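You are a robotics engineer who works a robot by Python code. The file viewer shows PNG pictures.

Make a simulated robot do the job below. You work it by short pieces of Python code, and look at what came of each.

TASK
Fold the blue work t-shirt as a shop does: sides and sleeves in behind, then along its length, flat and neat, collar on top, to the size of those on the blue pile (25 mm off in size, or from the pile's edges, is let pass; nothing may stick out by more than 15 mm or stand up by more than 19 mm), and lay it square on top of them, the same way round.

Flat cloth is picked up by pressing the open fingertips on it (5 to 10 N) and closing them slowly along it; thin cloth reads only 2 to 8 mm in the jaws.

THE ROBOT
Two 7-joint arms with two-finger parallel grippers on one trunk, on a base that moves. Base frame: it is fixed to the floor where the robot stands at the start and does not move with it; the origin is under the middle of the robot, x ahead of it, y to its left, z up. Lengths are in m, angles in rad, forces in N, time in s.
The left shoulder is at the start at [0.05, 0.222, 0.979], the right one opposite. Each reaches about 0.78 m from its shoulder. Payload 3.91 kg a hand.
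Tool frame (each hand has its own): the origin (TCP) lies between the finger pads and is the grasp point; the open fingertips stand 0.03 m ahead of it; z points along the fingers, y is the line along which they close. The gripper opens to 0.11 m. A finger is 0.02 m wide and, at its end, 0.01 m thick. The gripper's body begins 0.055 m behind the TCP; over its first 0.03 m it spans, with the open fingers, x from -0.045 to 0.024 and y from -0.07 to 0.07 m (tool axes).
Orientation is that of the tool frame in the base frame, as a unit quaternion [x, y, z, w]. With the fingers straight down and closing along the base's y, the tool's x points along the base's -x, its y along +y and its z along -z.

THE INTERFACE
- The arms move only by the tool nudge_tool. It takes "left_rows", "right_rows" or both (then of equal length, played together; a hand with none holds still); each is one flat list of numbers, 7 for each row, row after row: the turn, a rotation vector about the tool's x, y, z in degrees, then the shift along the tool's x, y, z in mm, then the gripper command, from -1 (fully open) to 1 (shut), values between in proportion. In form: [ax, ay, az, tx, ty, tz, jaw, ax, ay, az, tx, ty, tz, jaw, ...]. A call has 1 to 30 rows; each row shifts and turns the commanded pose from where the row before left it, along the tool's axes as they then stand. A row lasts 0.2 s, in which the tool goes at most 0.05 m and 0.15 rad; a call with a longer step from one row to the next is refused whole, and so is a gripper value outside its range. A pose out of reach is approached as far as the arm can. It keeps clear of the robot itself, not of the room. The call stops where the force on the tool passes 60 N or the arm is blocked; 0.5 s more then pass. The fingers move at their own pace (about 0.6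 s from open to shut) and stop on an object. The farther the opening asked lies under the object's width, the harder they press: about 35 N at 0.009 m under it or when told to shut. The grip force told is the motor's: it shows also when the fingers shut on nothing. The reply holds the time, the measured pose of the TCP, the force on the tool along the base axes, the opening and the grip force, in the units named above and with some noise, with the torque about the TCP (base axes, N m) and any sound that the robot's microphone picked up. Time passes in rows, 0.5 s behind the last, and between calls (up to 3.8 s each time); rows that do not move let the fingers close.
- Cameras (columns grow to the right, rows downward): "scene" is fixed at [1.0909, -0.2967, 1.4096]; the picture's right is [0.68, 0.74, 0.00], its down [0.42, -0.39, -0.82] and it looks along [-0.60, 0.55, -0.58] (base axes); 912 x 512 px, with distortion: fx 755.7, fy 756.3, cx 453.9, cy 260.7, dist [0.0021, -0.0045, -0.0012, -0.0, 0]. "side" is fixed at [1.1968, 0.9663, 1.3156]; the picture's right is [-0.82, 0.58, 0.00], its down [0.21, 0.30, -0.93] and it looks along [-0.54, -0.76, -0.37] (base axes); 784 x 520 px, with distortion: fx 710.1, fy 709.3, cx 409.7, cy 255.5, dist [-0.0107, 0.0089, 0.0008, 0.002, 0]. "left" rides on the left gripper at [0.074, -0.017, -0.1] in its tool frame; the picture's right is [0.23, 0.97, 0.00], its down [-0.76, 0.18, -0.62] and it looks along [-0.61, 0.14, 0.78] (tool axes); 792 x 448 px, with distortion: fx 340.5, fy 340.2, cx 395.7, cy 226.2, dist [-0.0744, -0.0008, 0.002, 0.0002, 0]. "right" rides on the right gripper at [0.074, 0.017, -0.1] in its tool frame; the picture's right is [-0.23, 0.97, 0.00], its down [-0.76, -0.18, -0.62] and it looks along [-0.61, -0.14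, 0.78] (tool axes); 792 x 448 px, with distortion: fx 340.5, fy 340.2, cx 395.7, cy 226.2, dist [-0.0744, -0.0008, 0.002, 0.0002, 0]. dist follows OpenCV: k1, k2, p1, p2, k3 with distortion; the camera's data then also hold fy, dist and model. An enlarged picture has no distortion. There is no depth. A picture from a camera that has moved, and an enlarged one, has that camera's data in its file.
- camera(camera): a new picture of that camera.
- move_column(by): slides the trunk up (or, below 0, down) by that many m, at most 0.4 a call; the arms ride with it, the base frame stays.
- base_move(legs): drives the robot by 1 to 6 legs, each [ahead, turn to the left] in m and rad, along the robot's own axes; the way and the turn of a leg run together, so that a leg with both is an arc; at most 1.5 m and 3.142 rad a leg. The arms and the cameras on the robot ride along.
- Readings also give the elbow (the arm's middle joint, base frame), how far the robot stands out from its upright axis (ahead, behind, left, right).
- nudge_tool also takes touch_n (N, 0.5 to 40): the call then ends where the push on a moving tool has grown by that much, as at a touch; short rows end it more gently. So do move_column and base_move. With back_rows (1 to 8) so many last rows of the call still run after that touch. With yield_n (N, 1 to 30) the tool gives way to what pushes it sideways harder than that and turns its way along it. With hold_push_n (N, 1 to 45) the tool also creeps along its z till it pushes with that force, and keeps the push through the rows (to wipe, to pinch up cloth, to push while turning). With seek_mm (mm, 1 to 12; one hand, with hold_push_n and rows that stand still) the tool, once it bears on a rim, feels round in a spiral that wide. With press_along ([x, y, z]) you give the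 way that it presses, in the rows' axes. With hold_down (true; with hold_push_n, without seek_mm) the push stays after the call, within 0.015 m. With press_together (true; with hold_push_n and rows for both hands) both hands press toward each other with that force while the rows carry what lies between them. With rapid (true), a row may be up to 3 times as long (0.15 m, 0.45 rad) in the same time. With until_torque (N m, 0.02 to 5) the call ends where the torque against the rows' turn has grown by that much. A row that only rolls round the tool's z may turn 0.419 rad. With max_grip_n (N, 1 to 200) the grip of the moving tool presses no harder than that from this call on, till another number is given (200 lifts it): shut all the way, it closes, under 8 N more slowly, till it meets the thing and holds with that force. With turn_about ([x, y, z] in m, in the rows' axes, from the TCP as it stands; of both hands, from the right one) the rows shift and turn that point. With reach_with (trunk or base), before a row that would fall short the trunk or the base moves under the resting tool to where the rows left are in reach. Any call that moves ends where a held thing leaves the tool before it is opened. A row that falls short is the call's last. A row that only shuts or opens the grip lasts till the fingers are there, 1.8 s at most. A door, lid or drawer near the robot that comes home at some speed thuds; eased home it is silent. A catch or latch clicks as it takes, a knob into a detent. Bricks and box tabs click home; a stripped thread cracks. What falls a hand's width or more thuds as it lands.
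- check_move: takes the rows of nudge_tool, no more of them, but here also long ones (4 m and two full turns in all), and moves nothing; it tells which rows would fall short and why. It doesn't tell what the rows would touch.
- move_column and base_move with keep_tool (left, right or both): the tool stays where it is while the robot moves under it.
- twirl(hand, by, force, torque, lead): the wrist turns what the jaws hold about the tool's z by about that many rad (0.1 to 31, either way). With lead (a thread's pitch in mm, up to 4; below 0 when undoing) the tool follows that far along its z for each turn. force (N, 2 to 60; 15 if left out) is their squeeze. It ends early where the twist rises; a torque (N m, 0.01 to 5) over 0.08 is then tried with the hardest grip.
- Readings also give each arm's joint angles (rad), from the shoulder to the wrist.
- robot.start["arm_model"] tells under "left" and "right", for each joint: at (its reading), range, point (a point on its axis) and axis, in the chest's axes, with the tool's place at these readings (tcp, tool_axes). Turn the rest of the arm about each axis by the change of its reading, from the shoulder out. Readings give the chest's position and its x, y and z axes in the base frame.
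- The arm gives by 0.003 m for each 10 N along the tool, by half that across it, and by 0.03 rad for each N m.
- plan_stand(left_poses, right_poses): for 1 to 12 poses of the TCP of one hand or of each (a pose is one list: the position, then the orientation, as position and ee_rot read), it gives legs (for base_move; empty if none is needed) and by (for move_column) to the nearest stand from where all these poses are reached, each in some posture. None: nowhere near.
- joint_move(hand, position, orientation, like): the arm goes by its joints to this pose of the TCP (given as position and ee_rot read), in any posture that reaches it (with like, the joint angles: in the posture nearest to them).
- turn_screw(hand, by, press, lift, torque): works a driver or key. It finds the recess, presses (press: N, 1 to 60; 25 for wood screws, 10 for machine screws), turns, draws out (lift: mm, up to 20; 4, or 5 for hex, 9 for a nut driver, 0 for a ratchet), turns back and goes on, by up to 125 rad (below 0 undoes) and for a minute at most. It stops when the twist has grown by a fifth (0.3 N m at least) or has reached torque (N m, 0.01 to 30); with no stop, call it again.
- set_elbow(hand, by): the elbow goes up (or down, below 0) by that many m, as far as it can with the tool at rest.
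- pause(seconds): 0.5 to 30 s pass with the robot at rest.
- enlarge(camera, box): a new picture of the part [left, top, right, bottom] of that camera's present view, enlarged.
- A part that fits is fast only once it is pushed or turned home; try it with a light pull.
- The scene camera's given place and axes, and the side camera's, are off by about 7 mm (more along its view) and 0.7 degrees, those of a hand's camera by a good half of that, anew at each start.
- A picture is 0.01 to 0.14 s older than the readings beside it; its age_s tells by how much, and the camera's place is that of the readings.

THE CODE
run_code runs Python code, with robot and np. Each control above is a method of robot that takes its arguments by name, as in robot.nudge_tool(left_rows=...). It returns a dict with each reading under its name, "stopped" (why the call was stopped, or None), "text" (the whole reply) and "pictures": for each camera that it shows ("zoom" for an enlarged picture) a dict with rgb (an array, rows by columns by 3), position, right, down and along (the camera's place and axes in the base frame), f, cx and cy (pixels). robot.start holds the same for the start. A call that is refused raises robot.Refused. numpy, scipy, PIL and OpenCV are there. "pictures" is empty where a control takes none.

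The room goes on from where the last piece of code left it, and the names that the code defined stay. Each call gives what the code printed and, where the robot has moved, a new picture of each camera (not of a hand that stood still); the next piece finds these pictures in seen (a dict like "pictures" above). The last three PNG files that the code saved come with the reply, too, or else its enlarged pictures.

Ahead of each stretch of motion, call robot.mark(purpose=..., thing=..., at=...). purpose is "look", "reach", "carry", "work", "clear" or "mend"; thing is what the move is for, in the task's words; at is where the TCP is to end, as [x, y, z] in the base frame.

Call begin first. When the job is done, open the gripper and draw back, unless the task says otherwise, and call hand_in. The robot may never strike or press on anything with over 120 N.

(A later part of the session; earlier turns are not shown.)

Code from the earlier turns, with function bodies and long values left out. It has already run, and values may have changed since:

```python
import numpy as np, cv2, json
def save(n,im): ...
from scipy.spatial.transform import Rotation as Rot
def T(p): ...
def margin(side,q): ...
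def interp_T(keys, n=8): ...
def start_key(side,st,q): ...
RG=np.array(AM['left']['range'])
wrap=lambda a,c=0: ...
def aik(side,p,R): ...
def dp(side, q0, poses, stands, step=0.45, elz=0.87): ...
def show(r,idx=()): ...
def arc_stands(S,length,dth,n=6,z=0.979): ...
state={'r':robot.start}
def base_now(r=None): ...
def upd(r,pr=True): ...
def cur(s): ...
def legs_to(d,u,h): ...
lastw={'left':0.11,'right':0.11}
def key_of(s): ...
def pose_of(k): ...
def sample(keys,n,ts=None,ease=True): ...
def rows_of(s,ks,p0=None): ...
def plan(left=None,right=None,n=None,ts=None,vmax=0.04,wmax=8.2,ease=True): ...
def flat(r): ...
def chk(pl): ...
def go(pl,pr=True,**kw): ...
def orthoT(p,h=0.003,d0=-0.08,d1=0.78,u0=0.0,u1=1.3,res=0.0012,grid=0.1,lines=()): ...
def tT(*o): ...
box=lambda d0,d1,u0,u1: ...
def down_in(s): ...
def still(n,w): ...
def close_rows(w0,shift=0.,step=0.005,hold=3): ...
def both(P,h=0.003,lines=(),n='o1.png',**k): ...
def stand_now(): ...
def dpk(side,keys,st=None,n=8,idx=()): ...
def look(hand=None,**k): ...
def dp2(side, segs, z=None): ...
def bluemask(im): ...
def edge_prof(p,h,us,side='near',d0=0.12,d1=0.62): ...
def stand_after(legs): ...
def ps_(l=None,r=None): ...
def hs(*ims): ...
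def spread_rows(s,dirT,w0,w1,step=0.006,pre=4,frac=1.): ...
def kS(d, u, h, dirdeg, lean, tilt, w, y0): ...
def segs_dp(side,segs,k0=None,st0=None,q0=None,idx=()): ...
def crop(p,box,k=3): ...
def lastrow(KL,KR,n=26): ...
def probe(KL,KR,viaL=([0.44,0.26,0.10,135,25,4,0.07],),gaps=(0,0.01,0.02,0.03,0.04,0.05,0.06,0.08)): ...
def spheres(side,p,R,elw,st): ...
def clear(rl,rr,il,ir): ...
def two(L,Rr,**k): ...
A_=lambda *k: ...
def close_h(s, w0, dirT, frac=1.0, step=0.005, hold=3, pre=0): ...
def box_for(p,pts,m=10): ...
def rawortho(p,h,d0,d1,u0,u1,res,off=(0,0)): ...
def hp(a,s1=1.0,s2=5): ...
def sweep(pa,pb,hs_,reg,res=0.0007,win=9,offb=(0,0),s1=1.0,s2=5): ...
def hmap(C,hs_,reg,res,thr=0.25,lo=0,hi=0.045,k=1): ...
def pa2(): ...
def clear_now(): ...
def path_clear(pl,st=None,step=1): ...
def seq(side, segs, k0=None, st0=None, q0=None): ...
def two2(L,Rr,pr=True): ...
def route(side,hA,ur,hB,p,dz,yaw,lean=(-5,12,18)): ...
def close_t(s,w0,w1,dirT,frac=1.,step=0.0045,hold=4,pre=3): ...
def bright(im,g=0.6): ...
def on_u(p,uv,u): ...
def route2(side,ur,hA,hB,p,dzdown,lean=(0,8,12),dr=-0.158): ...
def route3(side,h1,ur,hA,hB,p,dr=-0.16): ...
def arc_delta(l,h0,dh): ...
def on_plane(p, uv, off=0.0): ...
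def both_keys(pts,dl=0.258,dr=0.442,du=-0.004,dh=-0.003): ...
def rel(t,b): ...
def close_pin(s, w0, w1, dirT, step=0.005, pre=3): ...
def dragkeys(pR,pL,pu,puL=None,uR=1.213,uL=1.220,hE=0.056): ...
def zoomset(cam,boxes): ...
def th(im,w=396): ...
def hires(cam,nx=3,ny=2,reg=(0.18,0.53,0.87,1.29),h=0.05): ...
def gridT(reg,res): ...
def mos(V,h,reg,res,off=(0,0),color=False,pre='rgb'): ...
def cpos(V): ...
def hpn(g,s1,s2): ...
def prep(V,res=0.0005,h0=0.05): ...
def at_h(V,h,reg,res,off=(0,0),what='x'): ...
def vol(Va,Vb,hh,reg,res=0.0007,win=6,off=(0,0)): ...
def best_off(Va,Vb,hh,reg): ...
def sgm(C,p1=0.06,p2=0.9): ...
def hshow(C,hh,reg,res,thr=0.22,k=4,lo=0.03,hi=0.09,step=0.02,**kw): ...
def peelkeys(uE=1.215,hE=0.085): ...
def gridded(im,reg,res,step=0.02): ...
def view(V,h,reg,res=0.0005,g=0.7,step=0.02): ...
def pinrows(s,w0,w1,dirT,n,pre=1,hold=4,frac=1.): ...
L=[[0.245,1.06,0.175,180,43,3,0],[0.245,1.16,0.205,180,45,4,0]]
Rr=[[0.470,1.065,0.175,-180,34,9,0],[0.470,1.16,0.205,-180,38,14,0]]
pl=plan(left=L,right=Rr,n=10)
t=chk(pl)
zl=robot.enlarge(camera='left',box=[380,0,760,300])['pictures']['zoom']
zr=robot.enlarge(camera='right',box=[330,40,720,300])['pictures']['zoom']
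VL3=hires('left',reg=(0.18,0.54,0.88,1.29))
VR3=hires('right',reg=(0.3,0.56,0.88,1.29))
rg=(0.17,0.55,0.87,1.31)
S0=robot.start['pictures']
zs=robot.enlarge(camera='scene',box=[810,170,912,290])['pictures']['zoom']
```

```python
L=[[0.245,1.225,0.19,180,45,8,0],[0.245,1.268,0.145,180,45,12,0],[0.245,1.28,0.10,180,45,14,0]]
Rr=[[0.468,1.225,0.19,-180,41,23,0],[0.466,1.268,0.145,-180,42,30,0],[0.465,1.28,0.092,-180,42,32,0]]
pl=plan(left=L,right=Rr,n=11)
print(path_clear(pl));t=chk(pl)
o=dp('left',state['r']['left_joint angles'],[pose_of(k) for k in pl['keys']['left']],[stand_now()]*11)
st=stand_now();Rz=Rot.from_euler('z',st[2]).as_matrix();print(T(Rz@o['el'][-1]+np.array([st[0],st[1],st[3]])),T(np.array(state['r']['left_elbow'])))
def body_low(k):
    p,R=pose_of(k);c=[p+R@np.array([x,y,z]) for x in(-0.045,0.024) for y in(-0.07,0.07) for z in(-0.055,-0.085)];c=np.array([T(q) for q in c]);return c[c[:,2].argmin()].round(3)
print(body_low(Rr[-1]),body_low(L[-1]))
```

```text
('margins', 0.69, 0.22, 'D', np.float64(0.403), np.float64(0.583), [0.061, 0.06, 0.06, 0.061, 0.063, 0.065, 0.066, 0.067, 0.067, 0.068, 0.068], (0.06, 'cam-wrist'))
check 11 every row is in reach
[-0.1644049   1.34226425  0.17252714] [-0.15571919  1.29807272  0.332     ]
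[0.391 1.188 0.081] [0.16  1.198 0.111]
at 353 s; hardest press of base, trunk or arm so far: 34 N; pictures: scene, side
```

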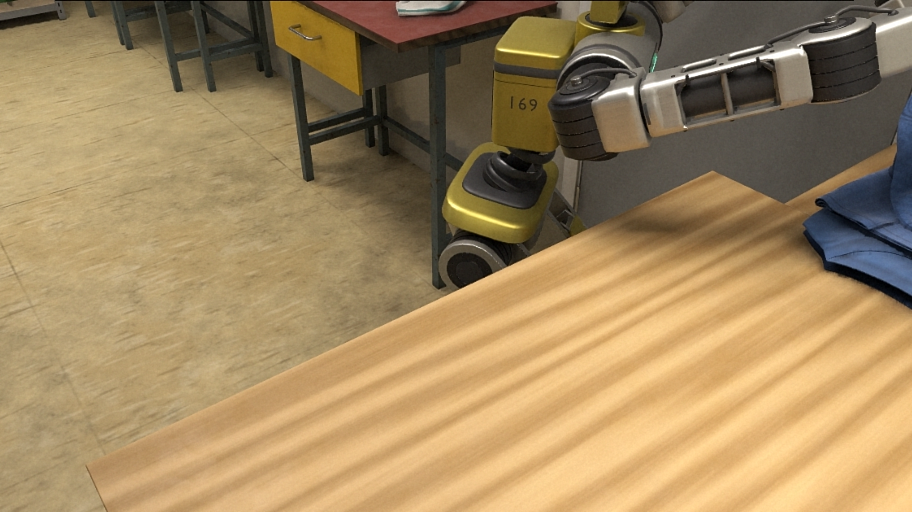

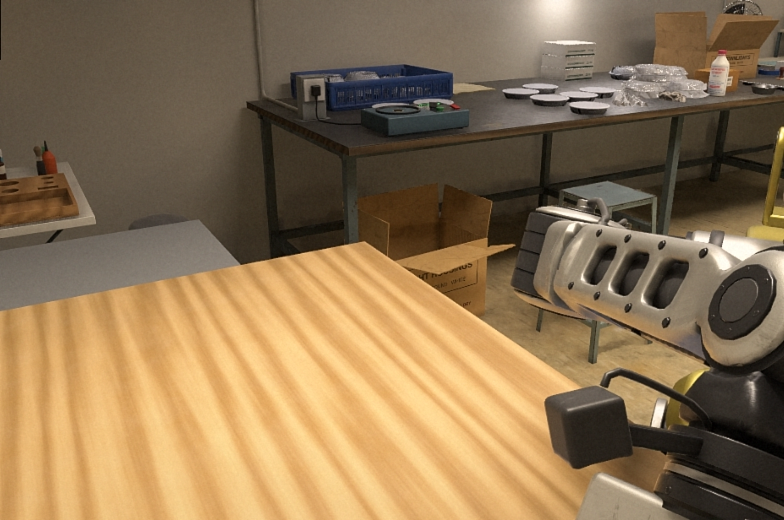

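```python
L=[[0.245,1.222,0.19,180,45,8,0],[0.245,1.262,0.15,180,45,11,0],[0.245,1.272,0.11,180,45,12,0]]
Rr=[[0.468,1.222,0.19,-180,41,23,0],[0.466,1.260,0.15,-180,42,28,0],[0.465,1.270,0.108,-180,41,29,0]]
pl=plan(left=L,right=Rr,n=10)
print(path_clear(pl));t=chk(pl)
assert 'every row' in t
robot.mark(purpose='mend',thing='blue work t-shirt: peel the top back',at=[float(v) for v in pose_of(Rr[-1])[0]])
r=go(pl)
print(T(np.array(r['left_elbow'])))
PC2=look(['left','right'])
zl=robot.enlarge(camera='left',box=[330,0,792,340])['pictures']['zoom'];zr=robot.enlarge(camera='right',box=[330,0,792,320])['pictures']['zoom']
save('b.png',np.vstack([bright(zl['rgb'],0.6),bright(zr['rgb'],0.7)]))
```

```text
('margins', 0.7, 0.21, 'D', np.float64(0.402), np.float64(0.583), [0.061, 0.06, 0.06, 0.061, 0.063, 0.064, 0.064, 0.065, 0.066, 0.066], (0.06, 'cam-wrist'))
check 10 every row is in reach
t 355.6 stopped None base [-0.166  0.846 34.853] chest z 0.9848
  left tip [0.2456 1.2717 0.1094] w 0.0034 g 32.3 F [-1.1, 0.0, 1.6] q [2.014, 0.724, -1.883, 1.826, -1.887, 0.899, 0.675]
  right tip [0.4648 1.2696 0.108 ] w 0.0025 g 35.4 F [-0.3, 0.4, -1.5] q [1.721, -0.155, -1.709, 0.431, -1.918, 0.925, 1.36]
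[-0.17905388  1.33200637  0.279     ]
at 356 s; hardest press of base, trunk or arm so far: 34 N; pictures: scene, right, left, side, b.png
```

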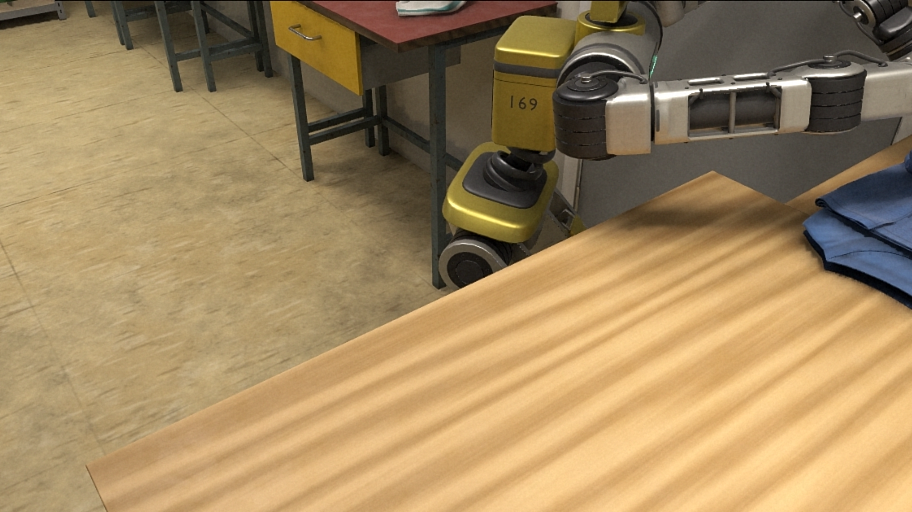

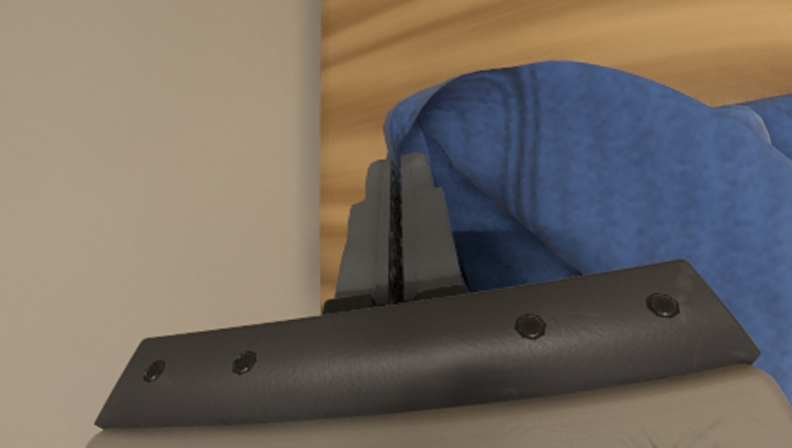

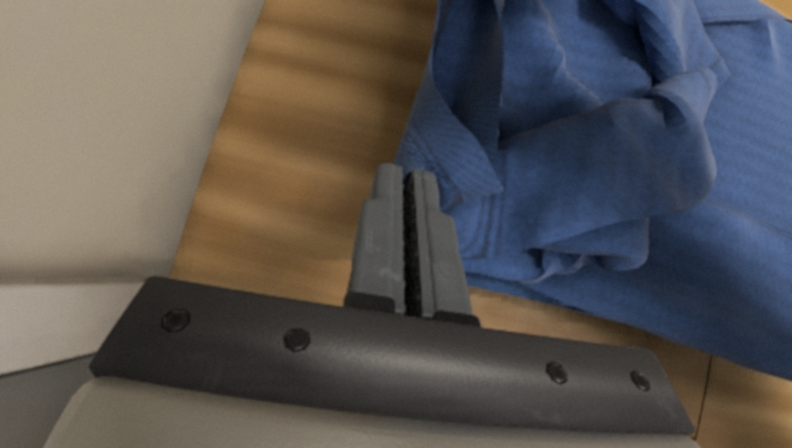

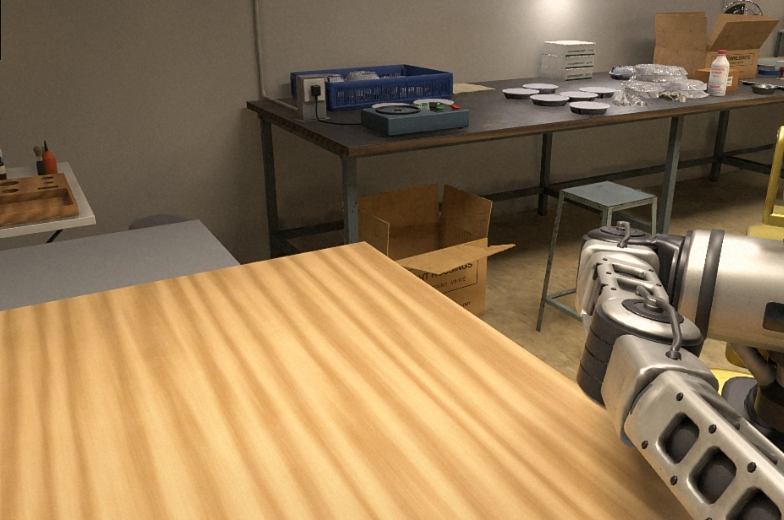

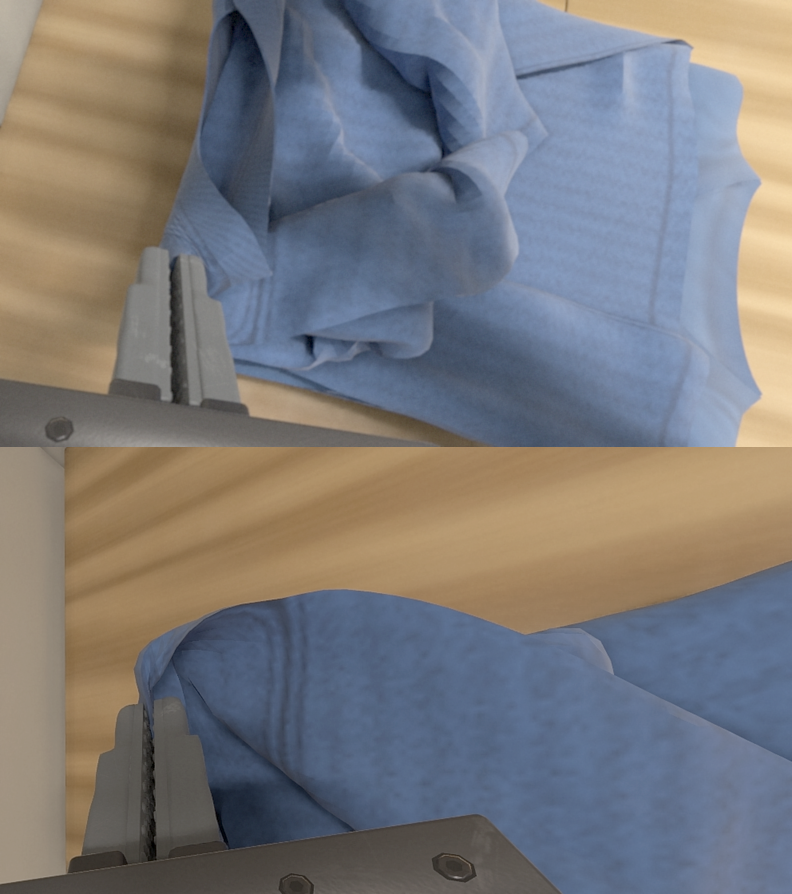

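```python
lastw['right']=0.003
Rr=[[0.465,1.275,0.108,-180,41,29,0.03],[0.465,1.262,0.145,-180,40,27,0.04],[0.46,1.12,0.175,-180,35,12,0.045],[0.465,0.93,0.115,-180,28,4,0.05]]
pl=plan(right=Rr,n=18,ts=[0,0.2,0.38,0.68,1],ease=False)
print(path_clear(pl));t=chk(pl);print(np.linalg.norm(pl['rows']['right'][:,3:6],axis=1).round())
assert 'every row' in t
robot.mark(purpose='mend',thing='blue work t-shirt: far hem flap',at=[float(v) for v in pose_of(Rr[-1])[0]])
r=go(pl)
VL4=hires('left',reg=(0.18,0.54,0.88,1.32));VR4=hires('right',reg=(0.36,0.56,0.88,1.3))
rg=(0.17,0.55,0.87,1.31)
save('a.png',hs(view(VL4,0.05,rg,0.0005,0.6),view(VR4,0.045,rg,0.0005,0.7)))
zr=robot.enlarge(camera='right',box=[170,80,380,260])['pictures']['zoom'];save('b.png',bright(zr['rgb'],0.6));zrD2=zr
```

```text
right {'at': 2, 'why': 'none', 'D': np.float64(0.587)}
check 18 every row is in reach
[ 3.  2.  1.  1. 11. 16. 13. 16. 24. 30. 32. 31. 29. 31. 33. 35. 37. 39.]
t 359.8 stopped None base [-0.166  0.846 34.853] chest z 0.9839
  left tip [0.245  1.2721 0.1094] w 0.0034 g 32.8 F [-0.9, -0.4, 0.8] q [2.016, 0.726, -1.883, 1.826, -1.881, 0.901, 0.672]
  right tip [0.464  0.9299 0.1154] w 0.0505 g 0.1 F [-0.2, 0.1, -0.7] q [1.988, 0.824, -1.751, 1.588, -1.751, 1.517, 1.347]
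at 360 s; hardest press of base, trunk or arm so far: 34 N; pictures: scene, right, side, a.png, b.png
```

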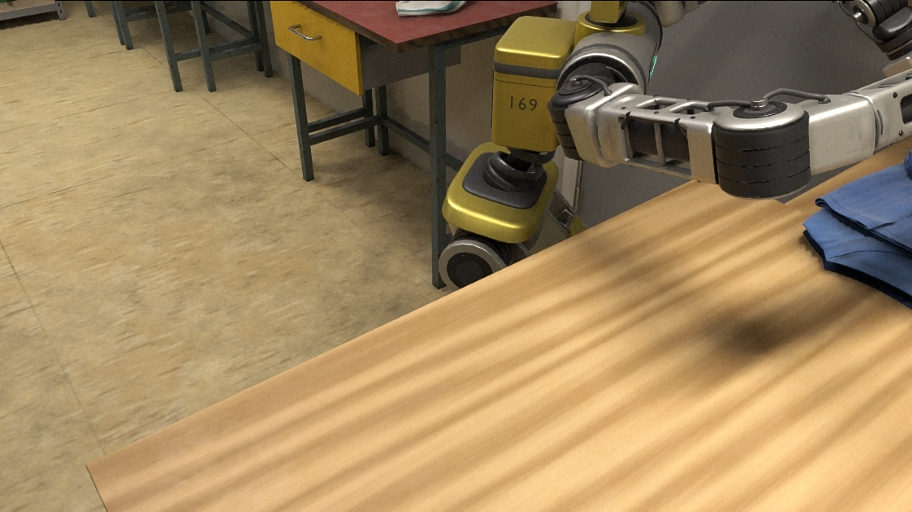

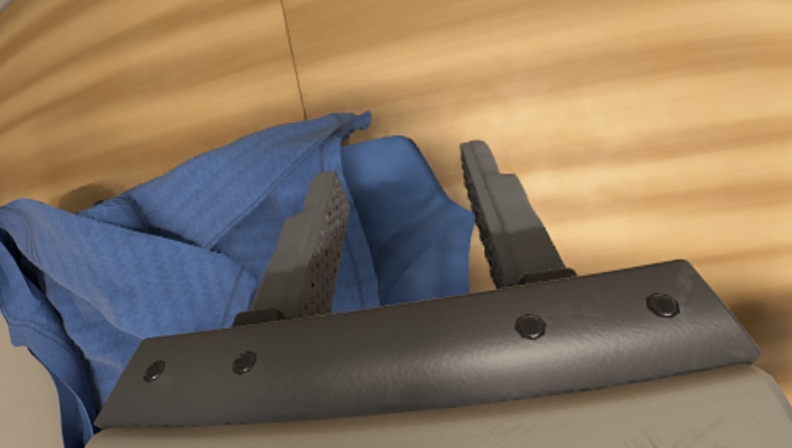

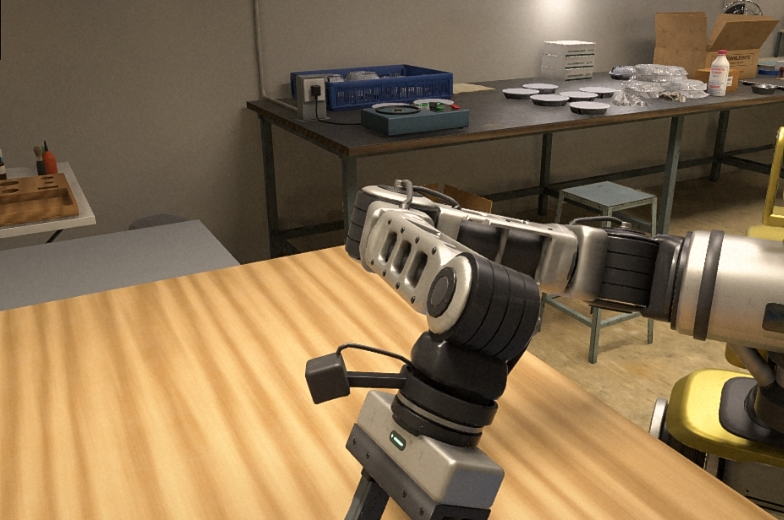

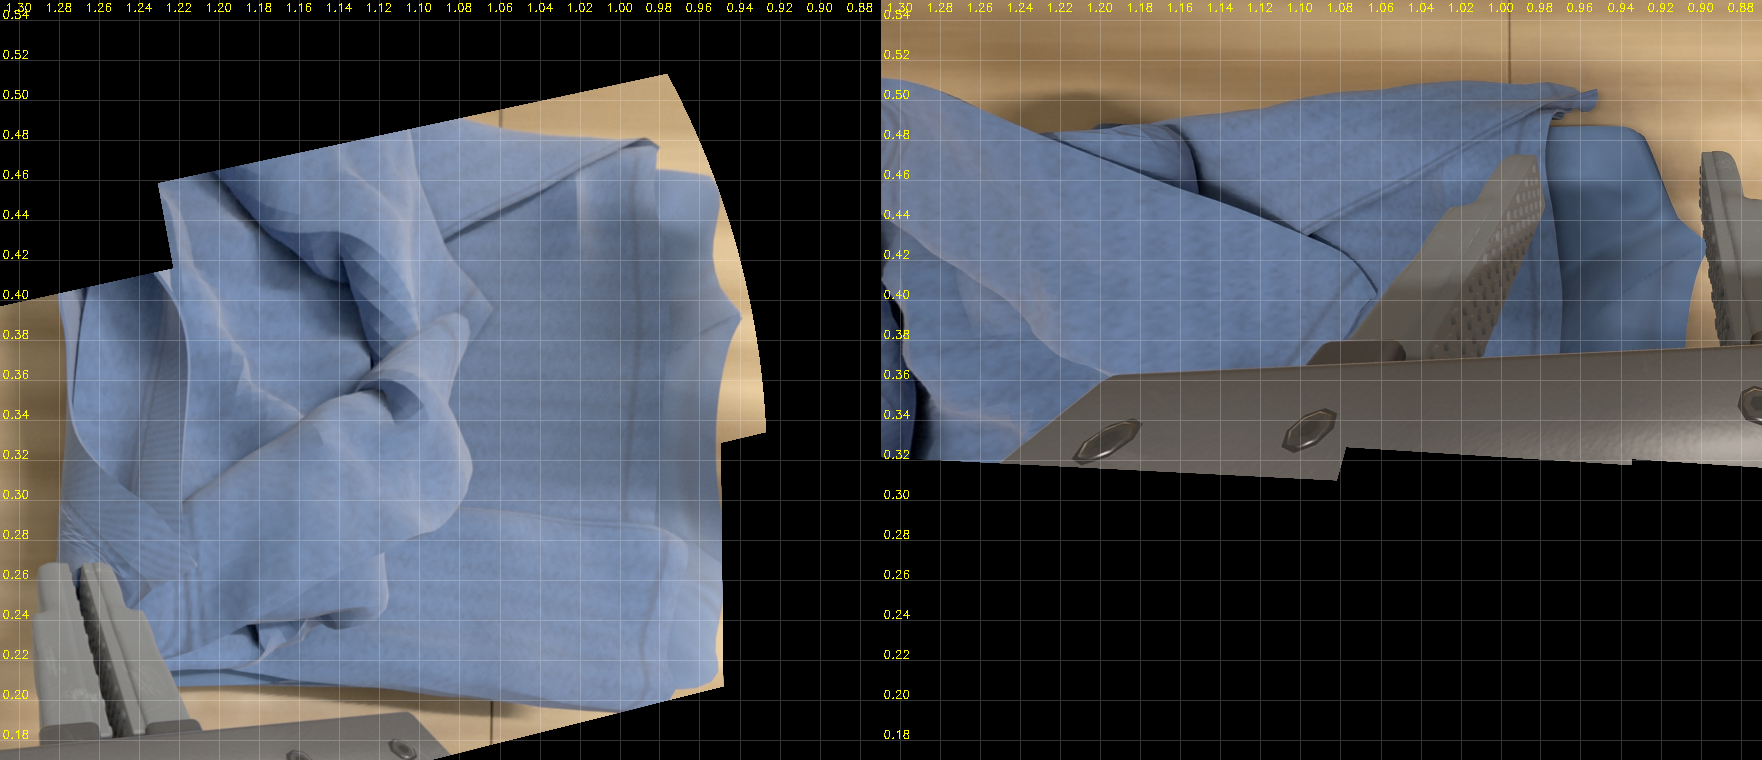

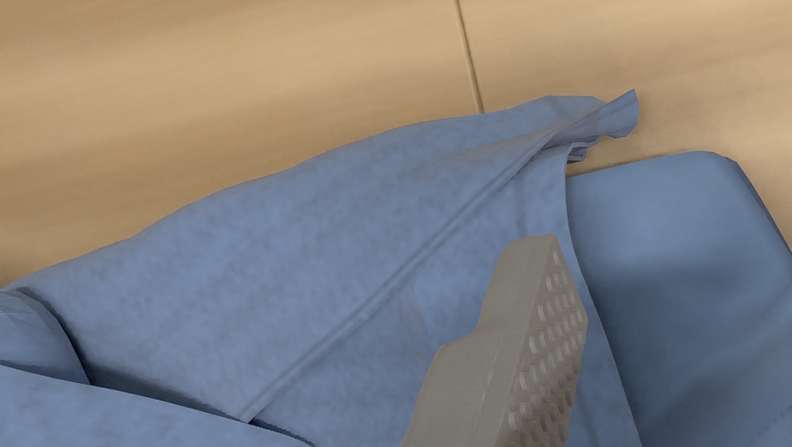

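```python
kh=[0.352,0.987,0.047,-180,22,2,0.052]
pl=plan(right=[[0.39,0.965,0.09,-180,24,3,0.052],kh],n=7)
print(path_clear(pl));t=chk(pl)
Rr=[[0.35,0.97,0.062,-180,22,0,0],[0.349,0.87,0.062,-180,20,-5,0],[0.348,0.76,0.035,-180,18,-12,0],[0.348,0.62,0.018,-180,15,-20,0]]
o=seq('right',[('arm',[kh]),('arm',Rr)]);print({k:v for k,v in o.items() if k in('ok','margin','Dmin','Dmax','at','why')}, o.get('q',[[0]])[-1])
assert 'every row' in t
robot.mark(purpose='mend',thing='blue work t-shirt: pinch the hem',at=[float(v) for v in pose_of(kh)[0]])
r=go(pl)
r=robot.nudge_tool(right_rows=still(3,0.052),hold_push_n=6,press_along=down_in('right'));upd(r)
print(key_of('right').round(4))
zr=robot.enlarge(camera='right',box=[220,20,590,260])['pictures']['zoom']
save('a.png',bright(zr['rgb'],0.6))
```

```text
('margins', 0.69, 0.55, 'D', np.float64(0.391), np.float64(0.433), [0.26, 0.237, 0.214, 0.194, 0.178, 0.169, 0.164], (0.164, 'body-body'))
check 7 every row is in reach
{'ok': False, 'at': 32, 'why': 'jump'} [0]
t 361.6 stopped None base [-0.166  0.846 34.853] chest z 0.9842
  left tip [0.2452 1.2718 0.1095] w 0.0034 g 32.2 F [-1.2, -0.3, 1.0] q [2.016, 0.726, -1.883, 1.826, -1.883, 0.901, 0.674]
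  right tip [0.3519 0.9874 0.047 ] w 0.0505 g 0.2 F [-0.4, -1.0, -1.6] q [1.904, 0.653, -1.772, 1.787, -1.695, 1.546, 1.731]
t 362.4 stopped None base [-0.166  0.846 34.853] chest z 0.9844
  left tip [0.2448 1.2716 0.1101] w 0.0034 g 32.0 F [-0.6, -0.3, 1.4] q [2.016, 0.726, -1.883, 1.826, -1.883, 0.901, 0.674]
  right tip [0.3518 0.9876 0.043 ] w 0.0505 g 0.0 F [0.1, -3.1, 4.8] q [1.894, 0.656, -1.775, 1.794, -1.707, 1.536, 1.738]
[   0.3518    0.9876    0.043  -180.4981   22.0692    2.1104    0.052 ]
at 362 s; hardest press of base, trunk or arm so far: 34 N; pictures: scene, right, side, a.png
```

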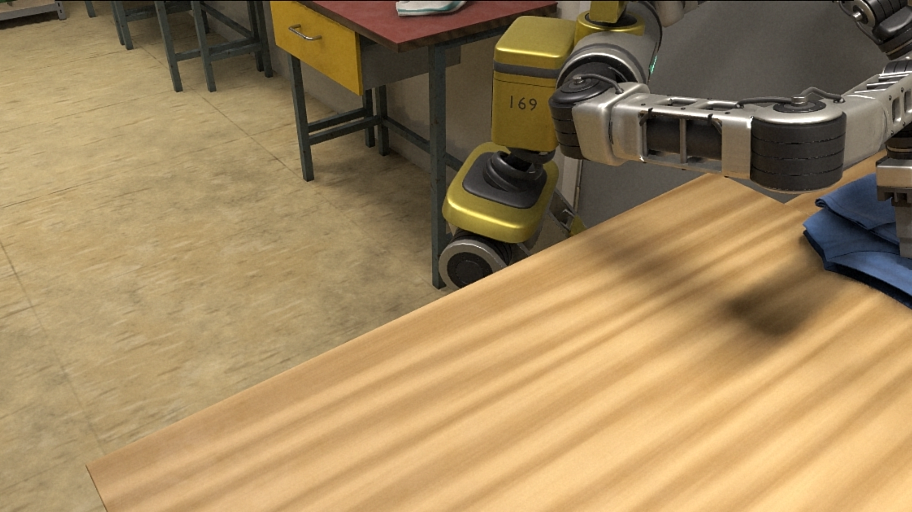

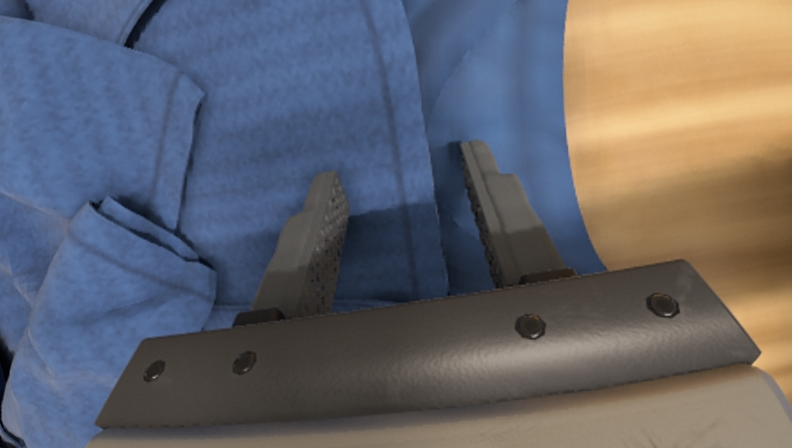

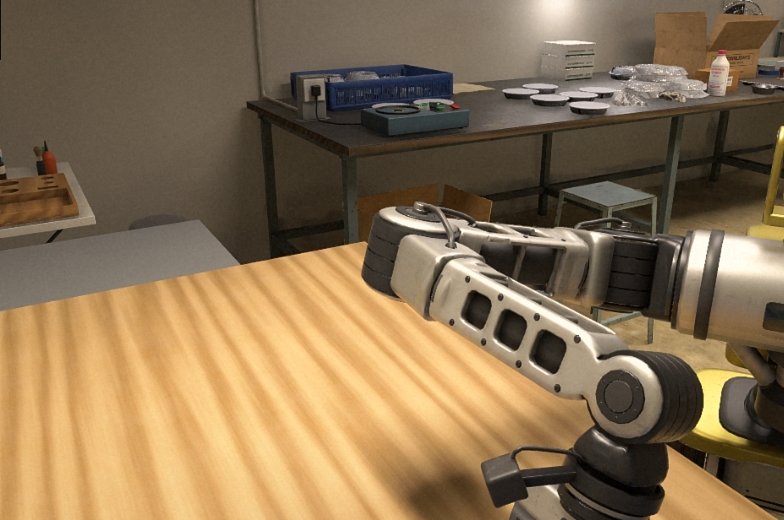

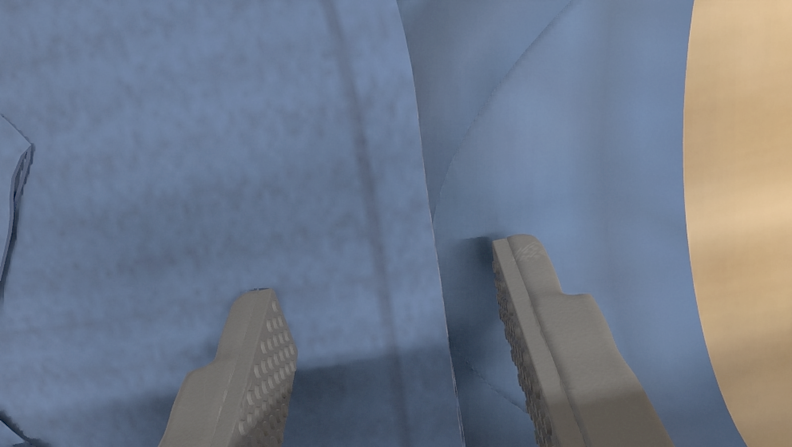

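```python
res_=[]
for pd_ in(0,10,20,30):
  for pu_ in(-30,-15,0,15,30):
    Rr=[[0.35,0.97,0.062,-180,22,0,0],[0.349,0.87,0.062,-180,22+(pd_-22)*0.3,pu_*0.3,0],[0.348,0.76,0.035,-180,22+(pd_-22)*0.6,pu_*0.6,0],[0.348,0.60,0.018,-180,pd_,pu_,0]]
    o=seq('right',[('arm',Rr)])
    print(pd_,pu_,{k:v for k,v in o.items() if k in('ok','margin','Dmin','at','why')}, o['q'][-1].round(2) if o['ok'] else '')
print(RG)
```

```text
0 -30 {'ok': False, 'at': 26, 'why': 'jump'} 
0 -15 {'ok': True, 'margin': 0.07, 'Dmin': np.float64(0.334)} [ 1.67  1.68 -1.5   2.   -1.68  1.94  0.89]
0 0 {'ok': True, 'margin': 0.1, 'Dmin': np.float64(0.327)} [ 0.63  2.   -0.74  1.95 -1.27  1.4   0.68]
0 15 {'ok': True, 'margin': 0.3, 'Dmin': np.float64(0.321)} [ 0.97  2.01 -1.05  1.87 -1.12  1.35  0.49]
0 30 {'ok': True, 'margin': 0.37, 'Dmin': np.float64(0.316)} [ 1.12  2.04 -1.25  1.77 -0.88  1.29  0.25]
10 -30 {'ok': False, 'at': 26, 'why': 'jump'} 
10 -15 {'ok': True, 'margin': 0.04, 'Dmin': np.float64(0.306)} [ 0.43  2.05 -0.57  2.15 -1.55  1.38  0.98]
10 0 {'ok': True, 'margin': 0.29, 'Dmin': np.float64(0.302)} [ 1.59  1.92 -1.4   2.1  -1.6   1.61  0.79]
10 15 {'ok': True, 'margin': 0.21, 'Dmin': np.float64(0.298)} [ 0.93  2.15 -1.08  2.02 -1.14  1.09  0.48]
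10 30 {'ok': True, 'margin': 0.29, 'Dmin': np.float64(0.295)} [ 1.66  2.12 -1.54  1.91 -1.16  1.33  0.38]
20 -30 {'ok': False, 'at': 26, 'why': 'jump'} 
20 -15 {'ok': True, 'margin': 0.04, 'Dmin': np.float64(0.273)} [ 0.57  2.09 -0.71  2.3  -1.74  1.29  1.11]
20 0 {'ok': True, 'margin': 0.2, 'Dmin': np.float64(0.274)} [ 1.63  2.02 -1.45  2.25 -1.74  1.49  0.83]
20 15 {'ok': True, 'margin': 0.2, 'Dmin': np.float64(0.274)} [ 1.64  2.15 -1.48  2.16 -1.51  1.28  0.62]
20 30 {'ok': True, 'margin': 0.2, 'Dmin': np.float64(0.273)} [ 1.68  2.24 -1.57  2.04 -1.24  1.15  0.36]
30 -30 {'ok': False, 'at': 25, 'why': 'jump'} 
30 -15 {'ok': True, 'margin': 0.08, 'Dmin': np.float64(0.24)} [ 1.49  1.95 -1.43  2.43 -2.09  1.58  1.08]
30 0 {'ok': True, 'margin': 0.09, 'Dmin': np.float64(0.244)} [ 1.5   2.14 -1.42  2.38 -1.88  1.27  0.91]
30 15 {'ok': True, 'margin': 0.11, 'Dmin': np.float64(0.248)} [ 1.38  2.29 -1.42  2.29 -1.57  0.92  0.65]
30 30 {'ok': True, 'margin': 0.12, 'Dmin': np.float64(0.251)} [ 1.71  2.35 -1.62  2.16 -1.33  0.98  0.34]
[[-1.15192  2.96706]
 [-0.40143  2.56563]
 [-2.56563  2.56563]
 [ 0.03491  2.51327]
 [-2.86234  2.86234]
 [-2.00713  2.00713]
 [-3.00197  3.00197]]
at 362 s; hardest press of base, trunk or arm so far: 34 N; pictures: none, as the robot has not moved
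```

```python
r=robot.nudge_tool(right_rows=pinrows('right',0.052,0.006,(0,1),7,pre=1,hold=3,frac=0.7),hold_push_n=6,press_along=down_in('right'));lastw['right']=0.;upd(r)
print(key_of('right').round(4))
zr=robot.enlarge(camera='right',box=[220,20,590,260])['pictures']['zoom']
save('a.png',bright(zr['rgb'],0.6))
```

```text
t 365.1 stopped None base [-0.166  0.846 34.853] chest z 0.9842
  left tip [0.2448 1.2715 0.1101] w 0.0034 g 32.5 F [-1.3, -1.0, 2.1] q [2.016, 0.726, -1.883, 1.826, -1.883, 0.901, 0.674]
  right tip [0.3521 1.0031 0.044 ] w 0.0025 g 34.7 F [-0.8, -4.5, 5.8] q [1.885, 0.602, -1.766, 1.733, -1.698, 1.539, 1.726]
[   0.3521    1.0031    0.044  -180.259    21.7188    1.9094    0.    ]
at 365 s; hardest press of base, trunk or arm so far: 34 N; pictures: scene, right, side, a.png
```

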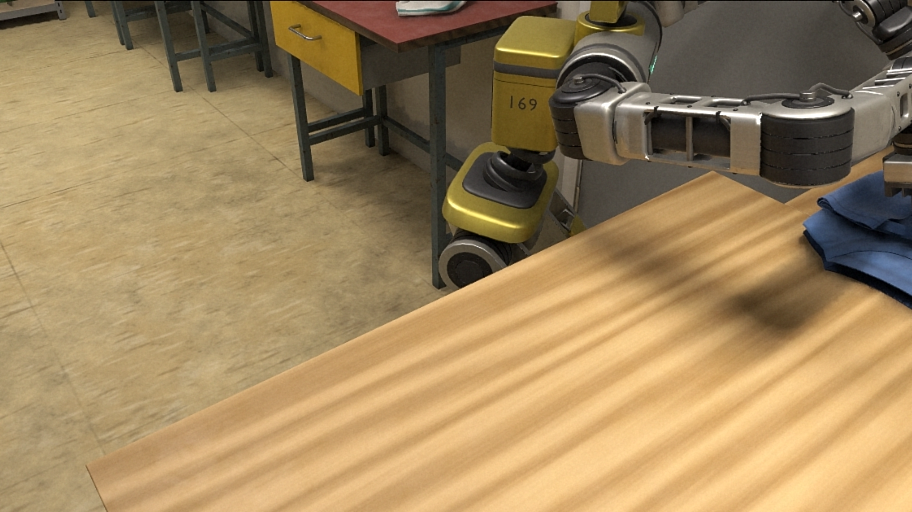

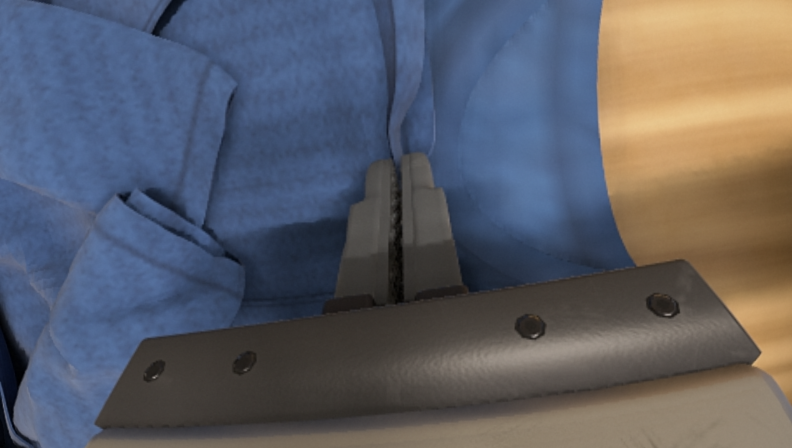

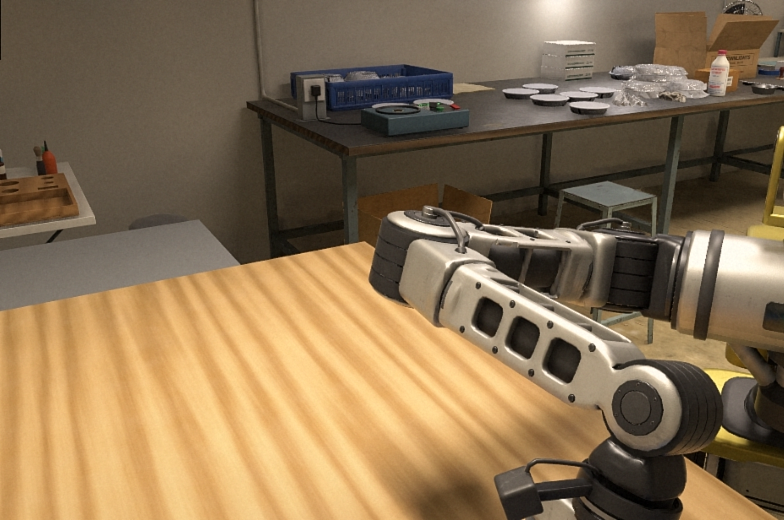

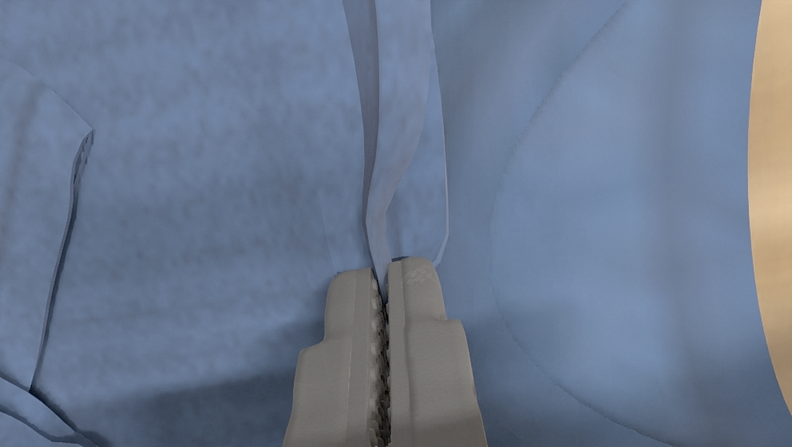

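```python
Rr=[[0.352,0.995,0.06,-180,22,1,0],[0.351,0.92,0.064,-180,19,1,0],[0.35,0.82,0.056,-180,16,2,0]]
L=[[0.245,1.272,0.108,180,45,12,0],[0.245,1.268,0.10,180,45,11,0],[0.246,1.255,0.085,180,45,9,0]]
pl=plan(left=L,right=Rr,n=12,ts=[0,0.18,0.55,1])
print(path_clear(pl));t=chk(pl)
assert 'every row' in t
robot.mark(purpose='mend',thing='blue work t-shirt: draw the hem half out',at=[float(v) for v in pose_of(Rr[-1])[0]])
r=go(pl)
PD2=look(['left','right'])
save('c.png',bright(hs(orthoT(PD2['left'],0.05,0.15,0.58,0.7,1.35,0.0008,0.05),orthoT(PD2['right'],0.04,0.15,0.58,0.7,1.35,0.0008,0.05)),0.7))
```

```text
('margins', 0.67, 0.4, 'D', np.float64(0.391), np.float64(0.411), [0.151, 0.152, 0.156, 0.167, 0.186, 0.208, 0.228, 0.247, 0.264, 0.28, 0.292, 0.302], (0.151, 'body-body'))
check 12 every row is in reach
t 367.8 stopped None base [-0.166  0.846 34.853] chest z 0.9842
  left tip [0.2463 1.2549 0.0846] w 0.0034 g 32.8 F [-1.0, 0.6, 1.3] q [1.963, 0.716, -1.881, 1.847, -1.906, 0.871, 0.721]
  right tip [0.3495 0.8208 0.0518] w 0.0025 g 34.2 F [-1.1, 0.6, -1.6] q [1.958, 1.236, -1.719, 2.126, -1.628, 1.635, 1.473]
at 368 s; hardest press of base, trunk or arm so far: 34 N; pictures: scene, right, left, side, c.png
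```

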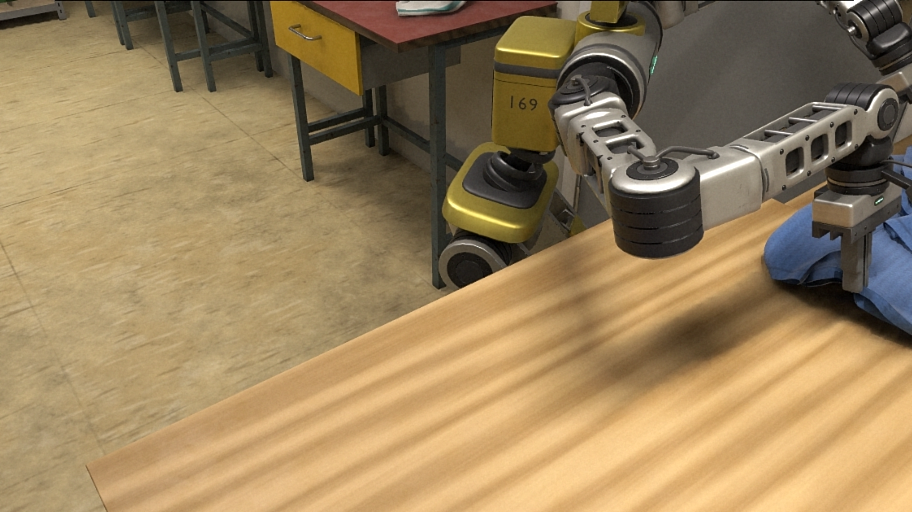

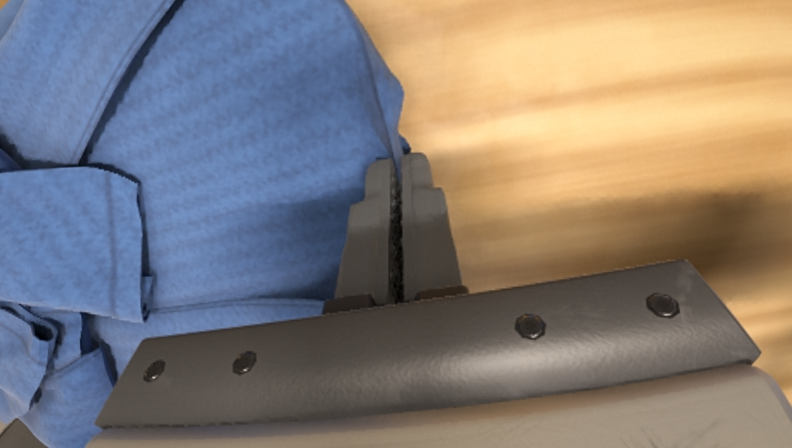

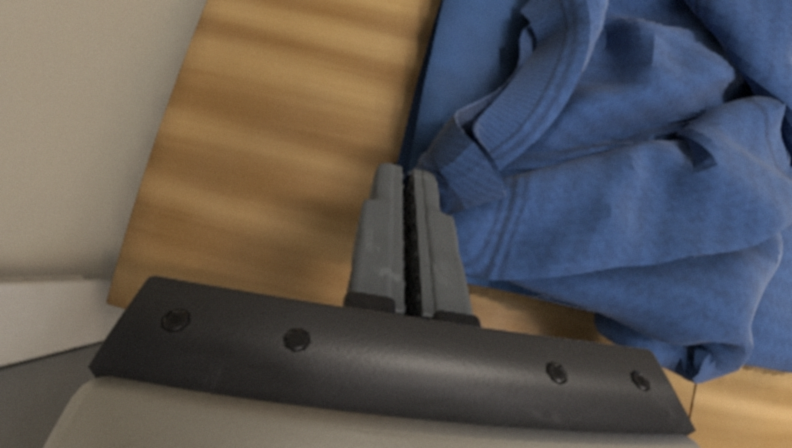

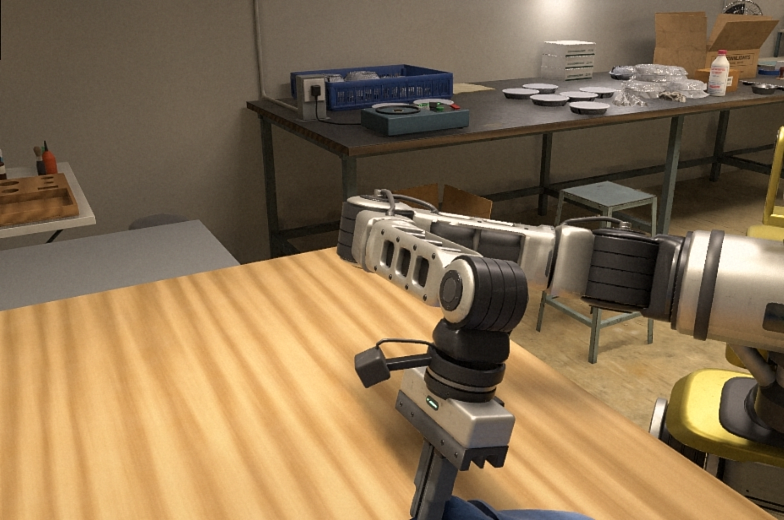

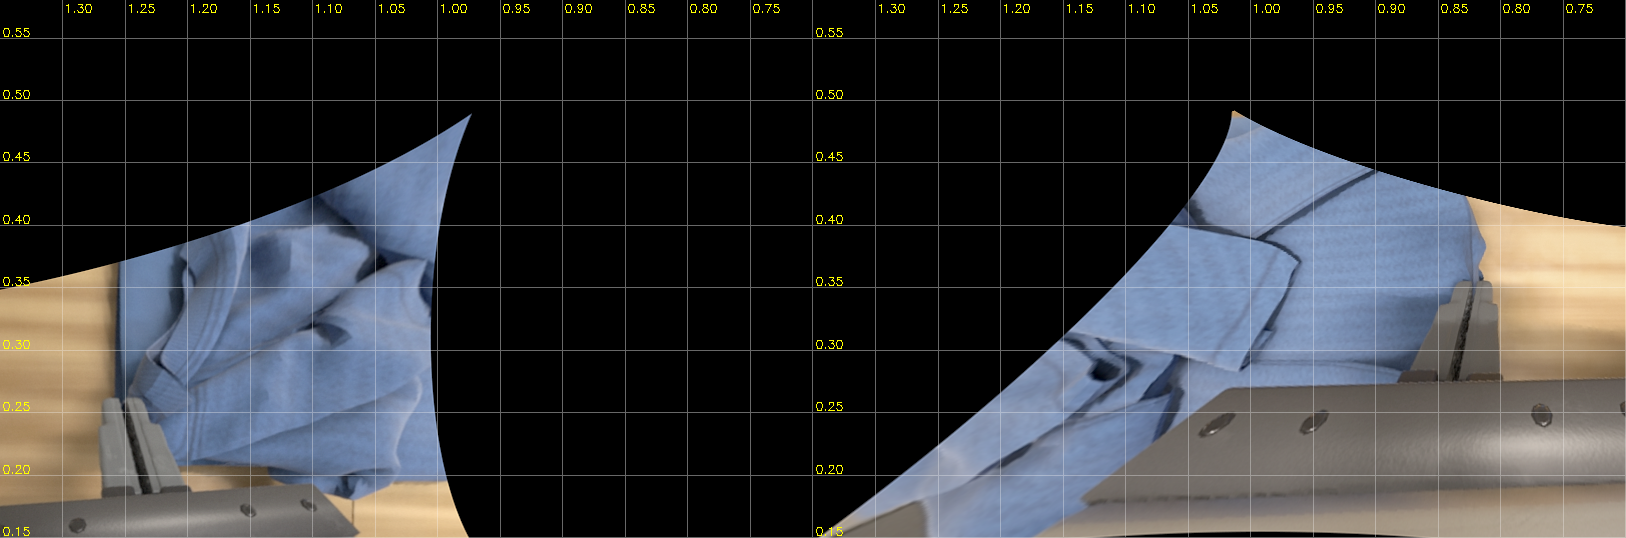

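```python
Rr=[[0.35,0.74,0.032,-180,13,3,0],[0.352,0.56,0.018,-180,8,8,0]]
L=[[0.246,1.19,0.085,180,43,6,0],[0.243,1.04,0.08,180,40,3,0]]
pl=plan(left=L,right=Rr,n=13,ts=[0,0.35,1])
print(path_clear(pl));t=chk(pl)
assert 'every row' in t
robot.mark(purpose='mend',thing='blue work t-shirt: draw the hem half out',at=[float(v) for v in pose_of(Rr[-1])[0]])
r=go(pl)
PE2=look(['left','right'])
save('c.png',bright(hs(orthoT(PE2['scene'],0.02,0.1,0.62,0.45,1.2,0.0009,0.05),orthoT(PE2['left'],0.04,0.1,0.62,0.45,1.2,0.0009,0.05)),0.7))
```

```text
('margins', 0.55, 0.17, 'D', np.float64(0.384), np.float64(0.362), [0.303, 0.307, 0.312, 0.318, 0.324, 0.33, 0.334, 0.324, 0.306, 0.288, 0.272, 0.258, 0.247], (0.247, 'wrist-upper'))
check 13 every row is in reach
t 371.1 stopped None base [-0.166  0.846 34.853] chest z 0.9837
  left tip [0.2437 1.0397 0.0805] w 0.0034 g 32.6 F [-0.7, 1.0, 1.8] q [2.007, 0.257, -1.759, 1.957, -1.901, 1.1, 1.26]
  right tip [0.3521 0.5599 0.0181] w 0.0025 g 34.0 F [-0.4, 0.0, -1.1] q [2.023, 2.014, -1.665, 1.944, -1.592, 1.751, 0.548]
at 371 s; hardest press of base, trunk or arm so far: 34 N; pictures: scene, right, left, side, c.png
```

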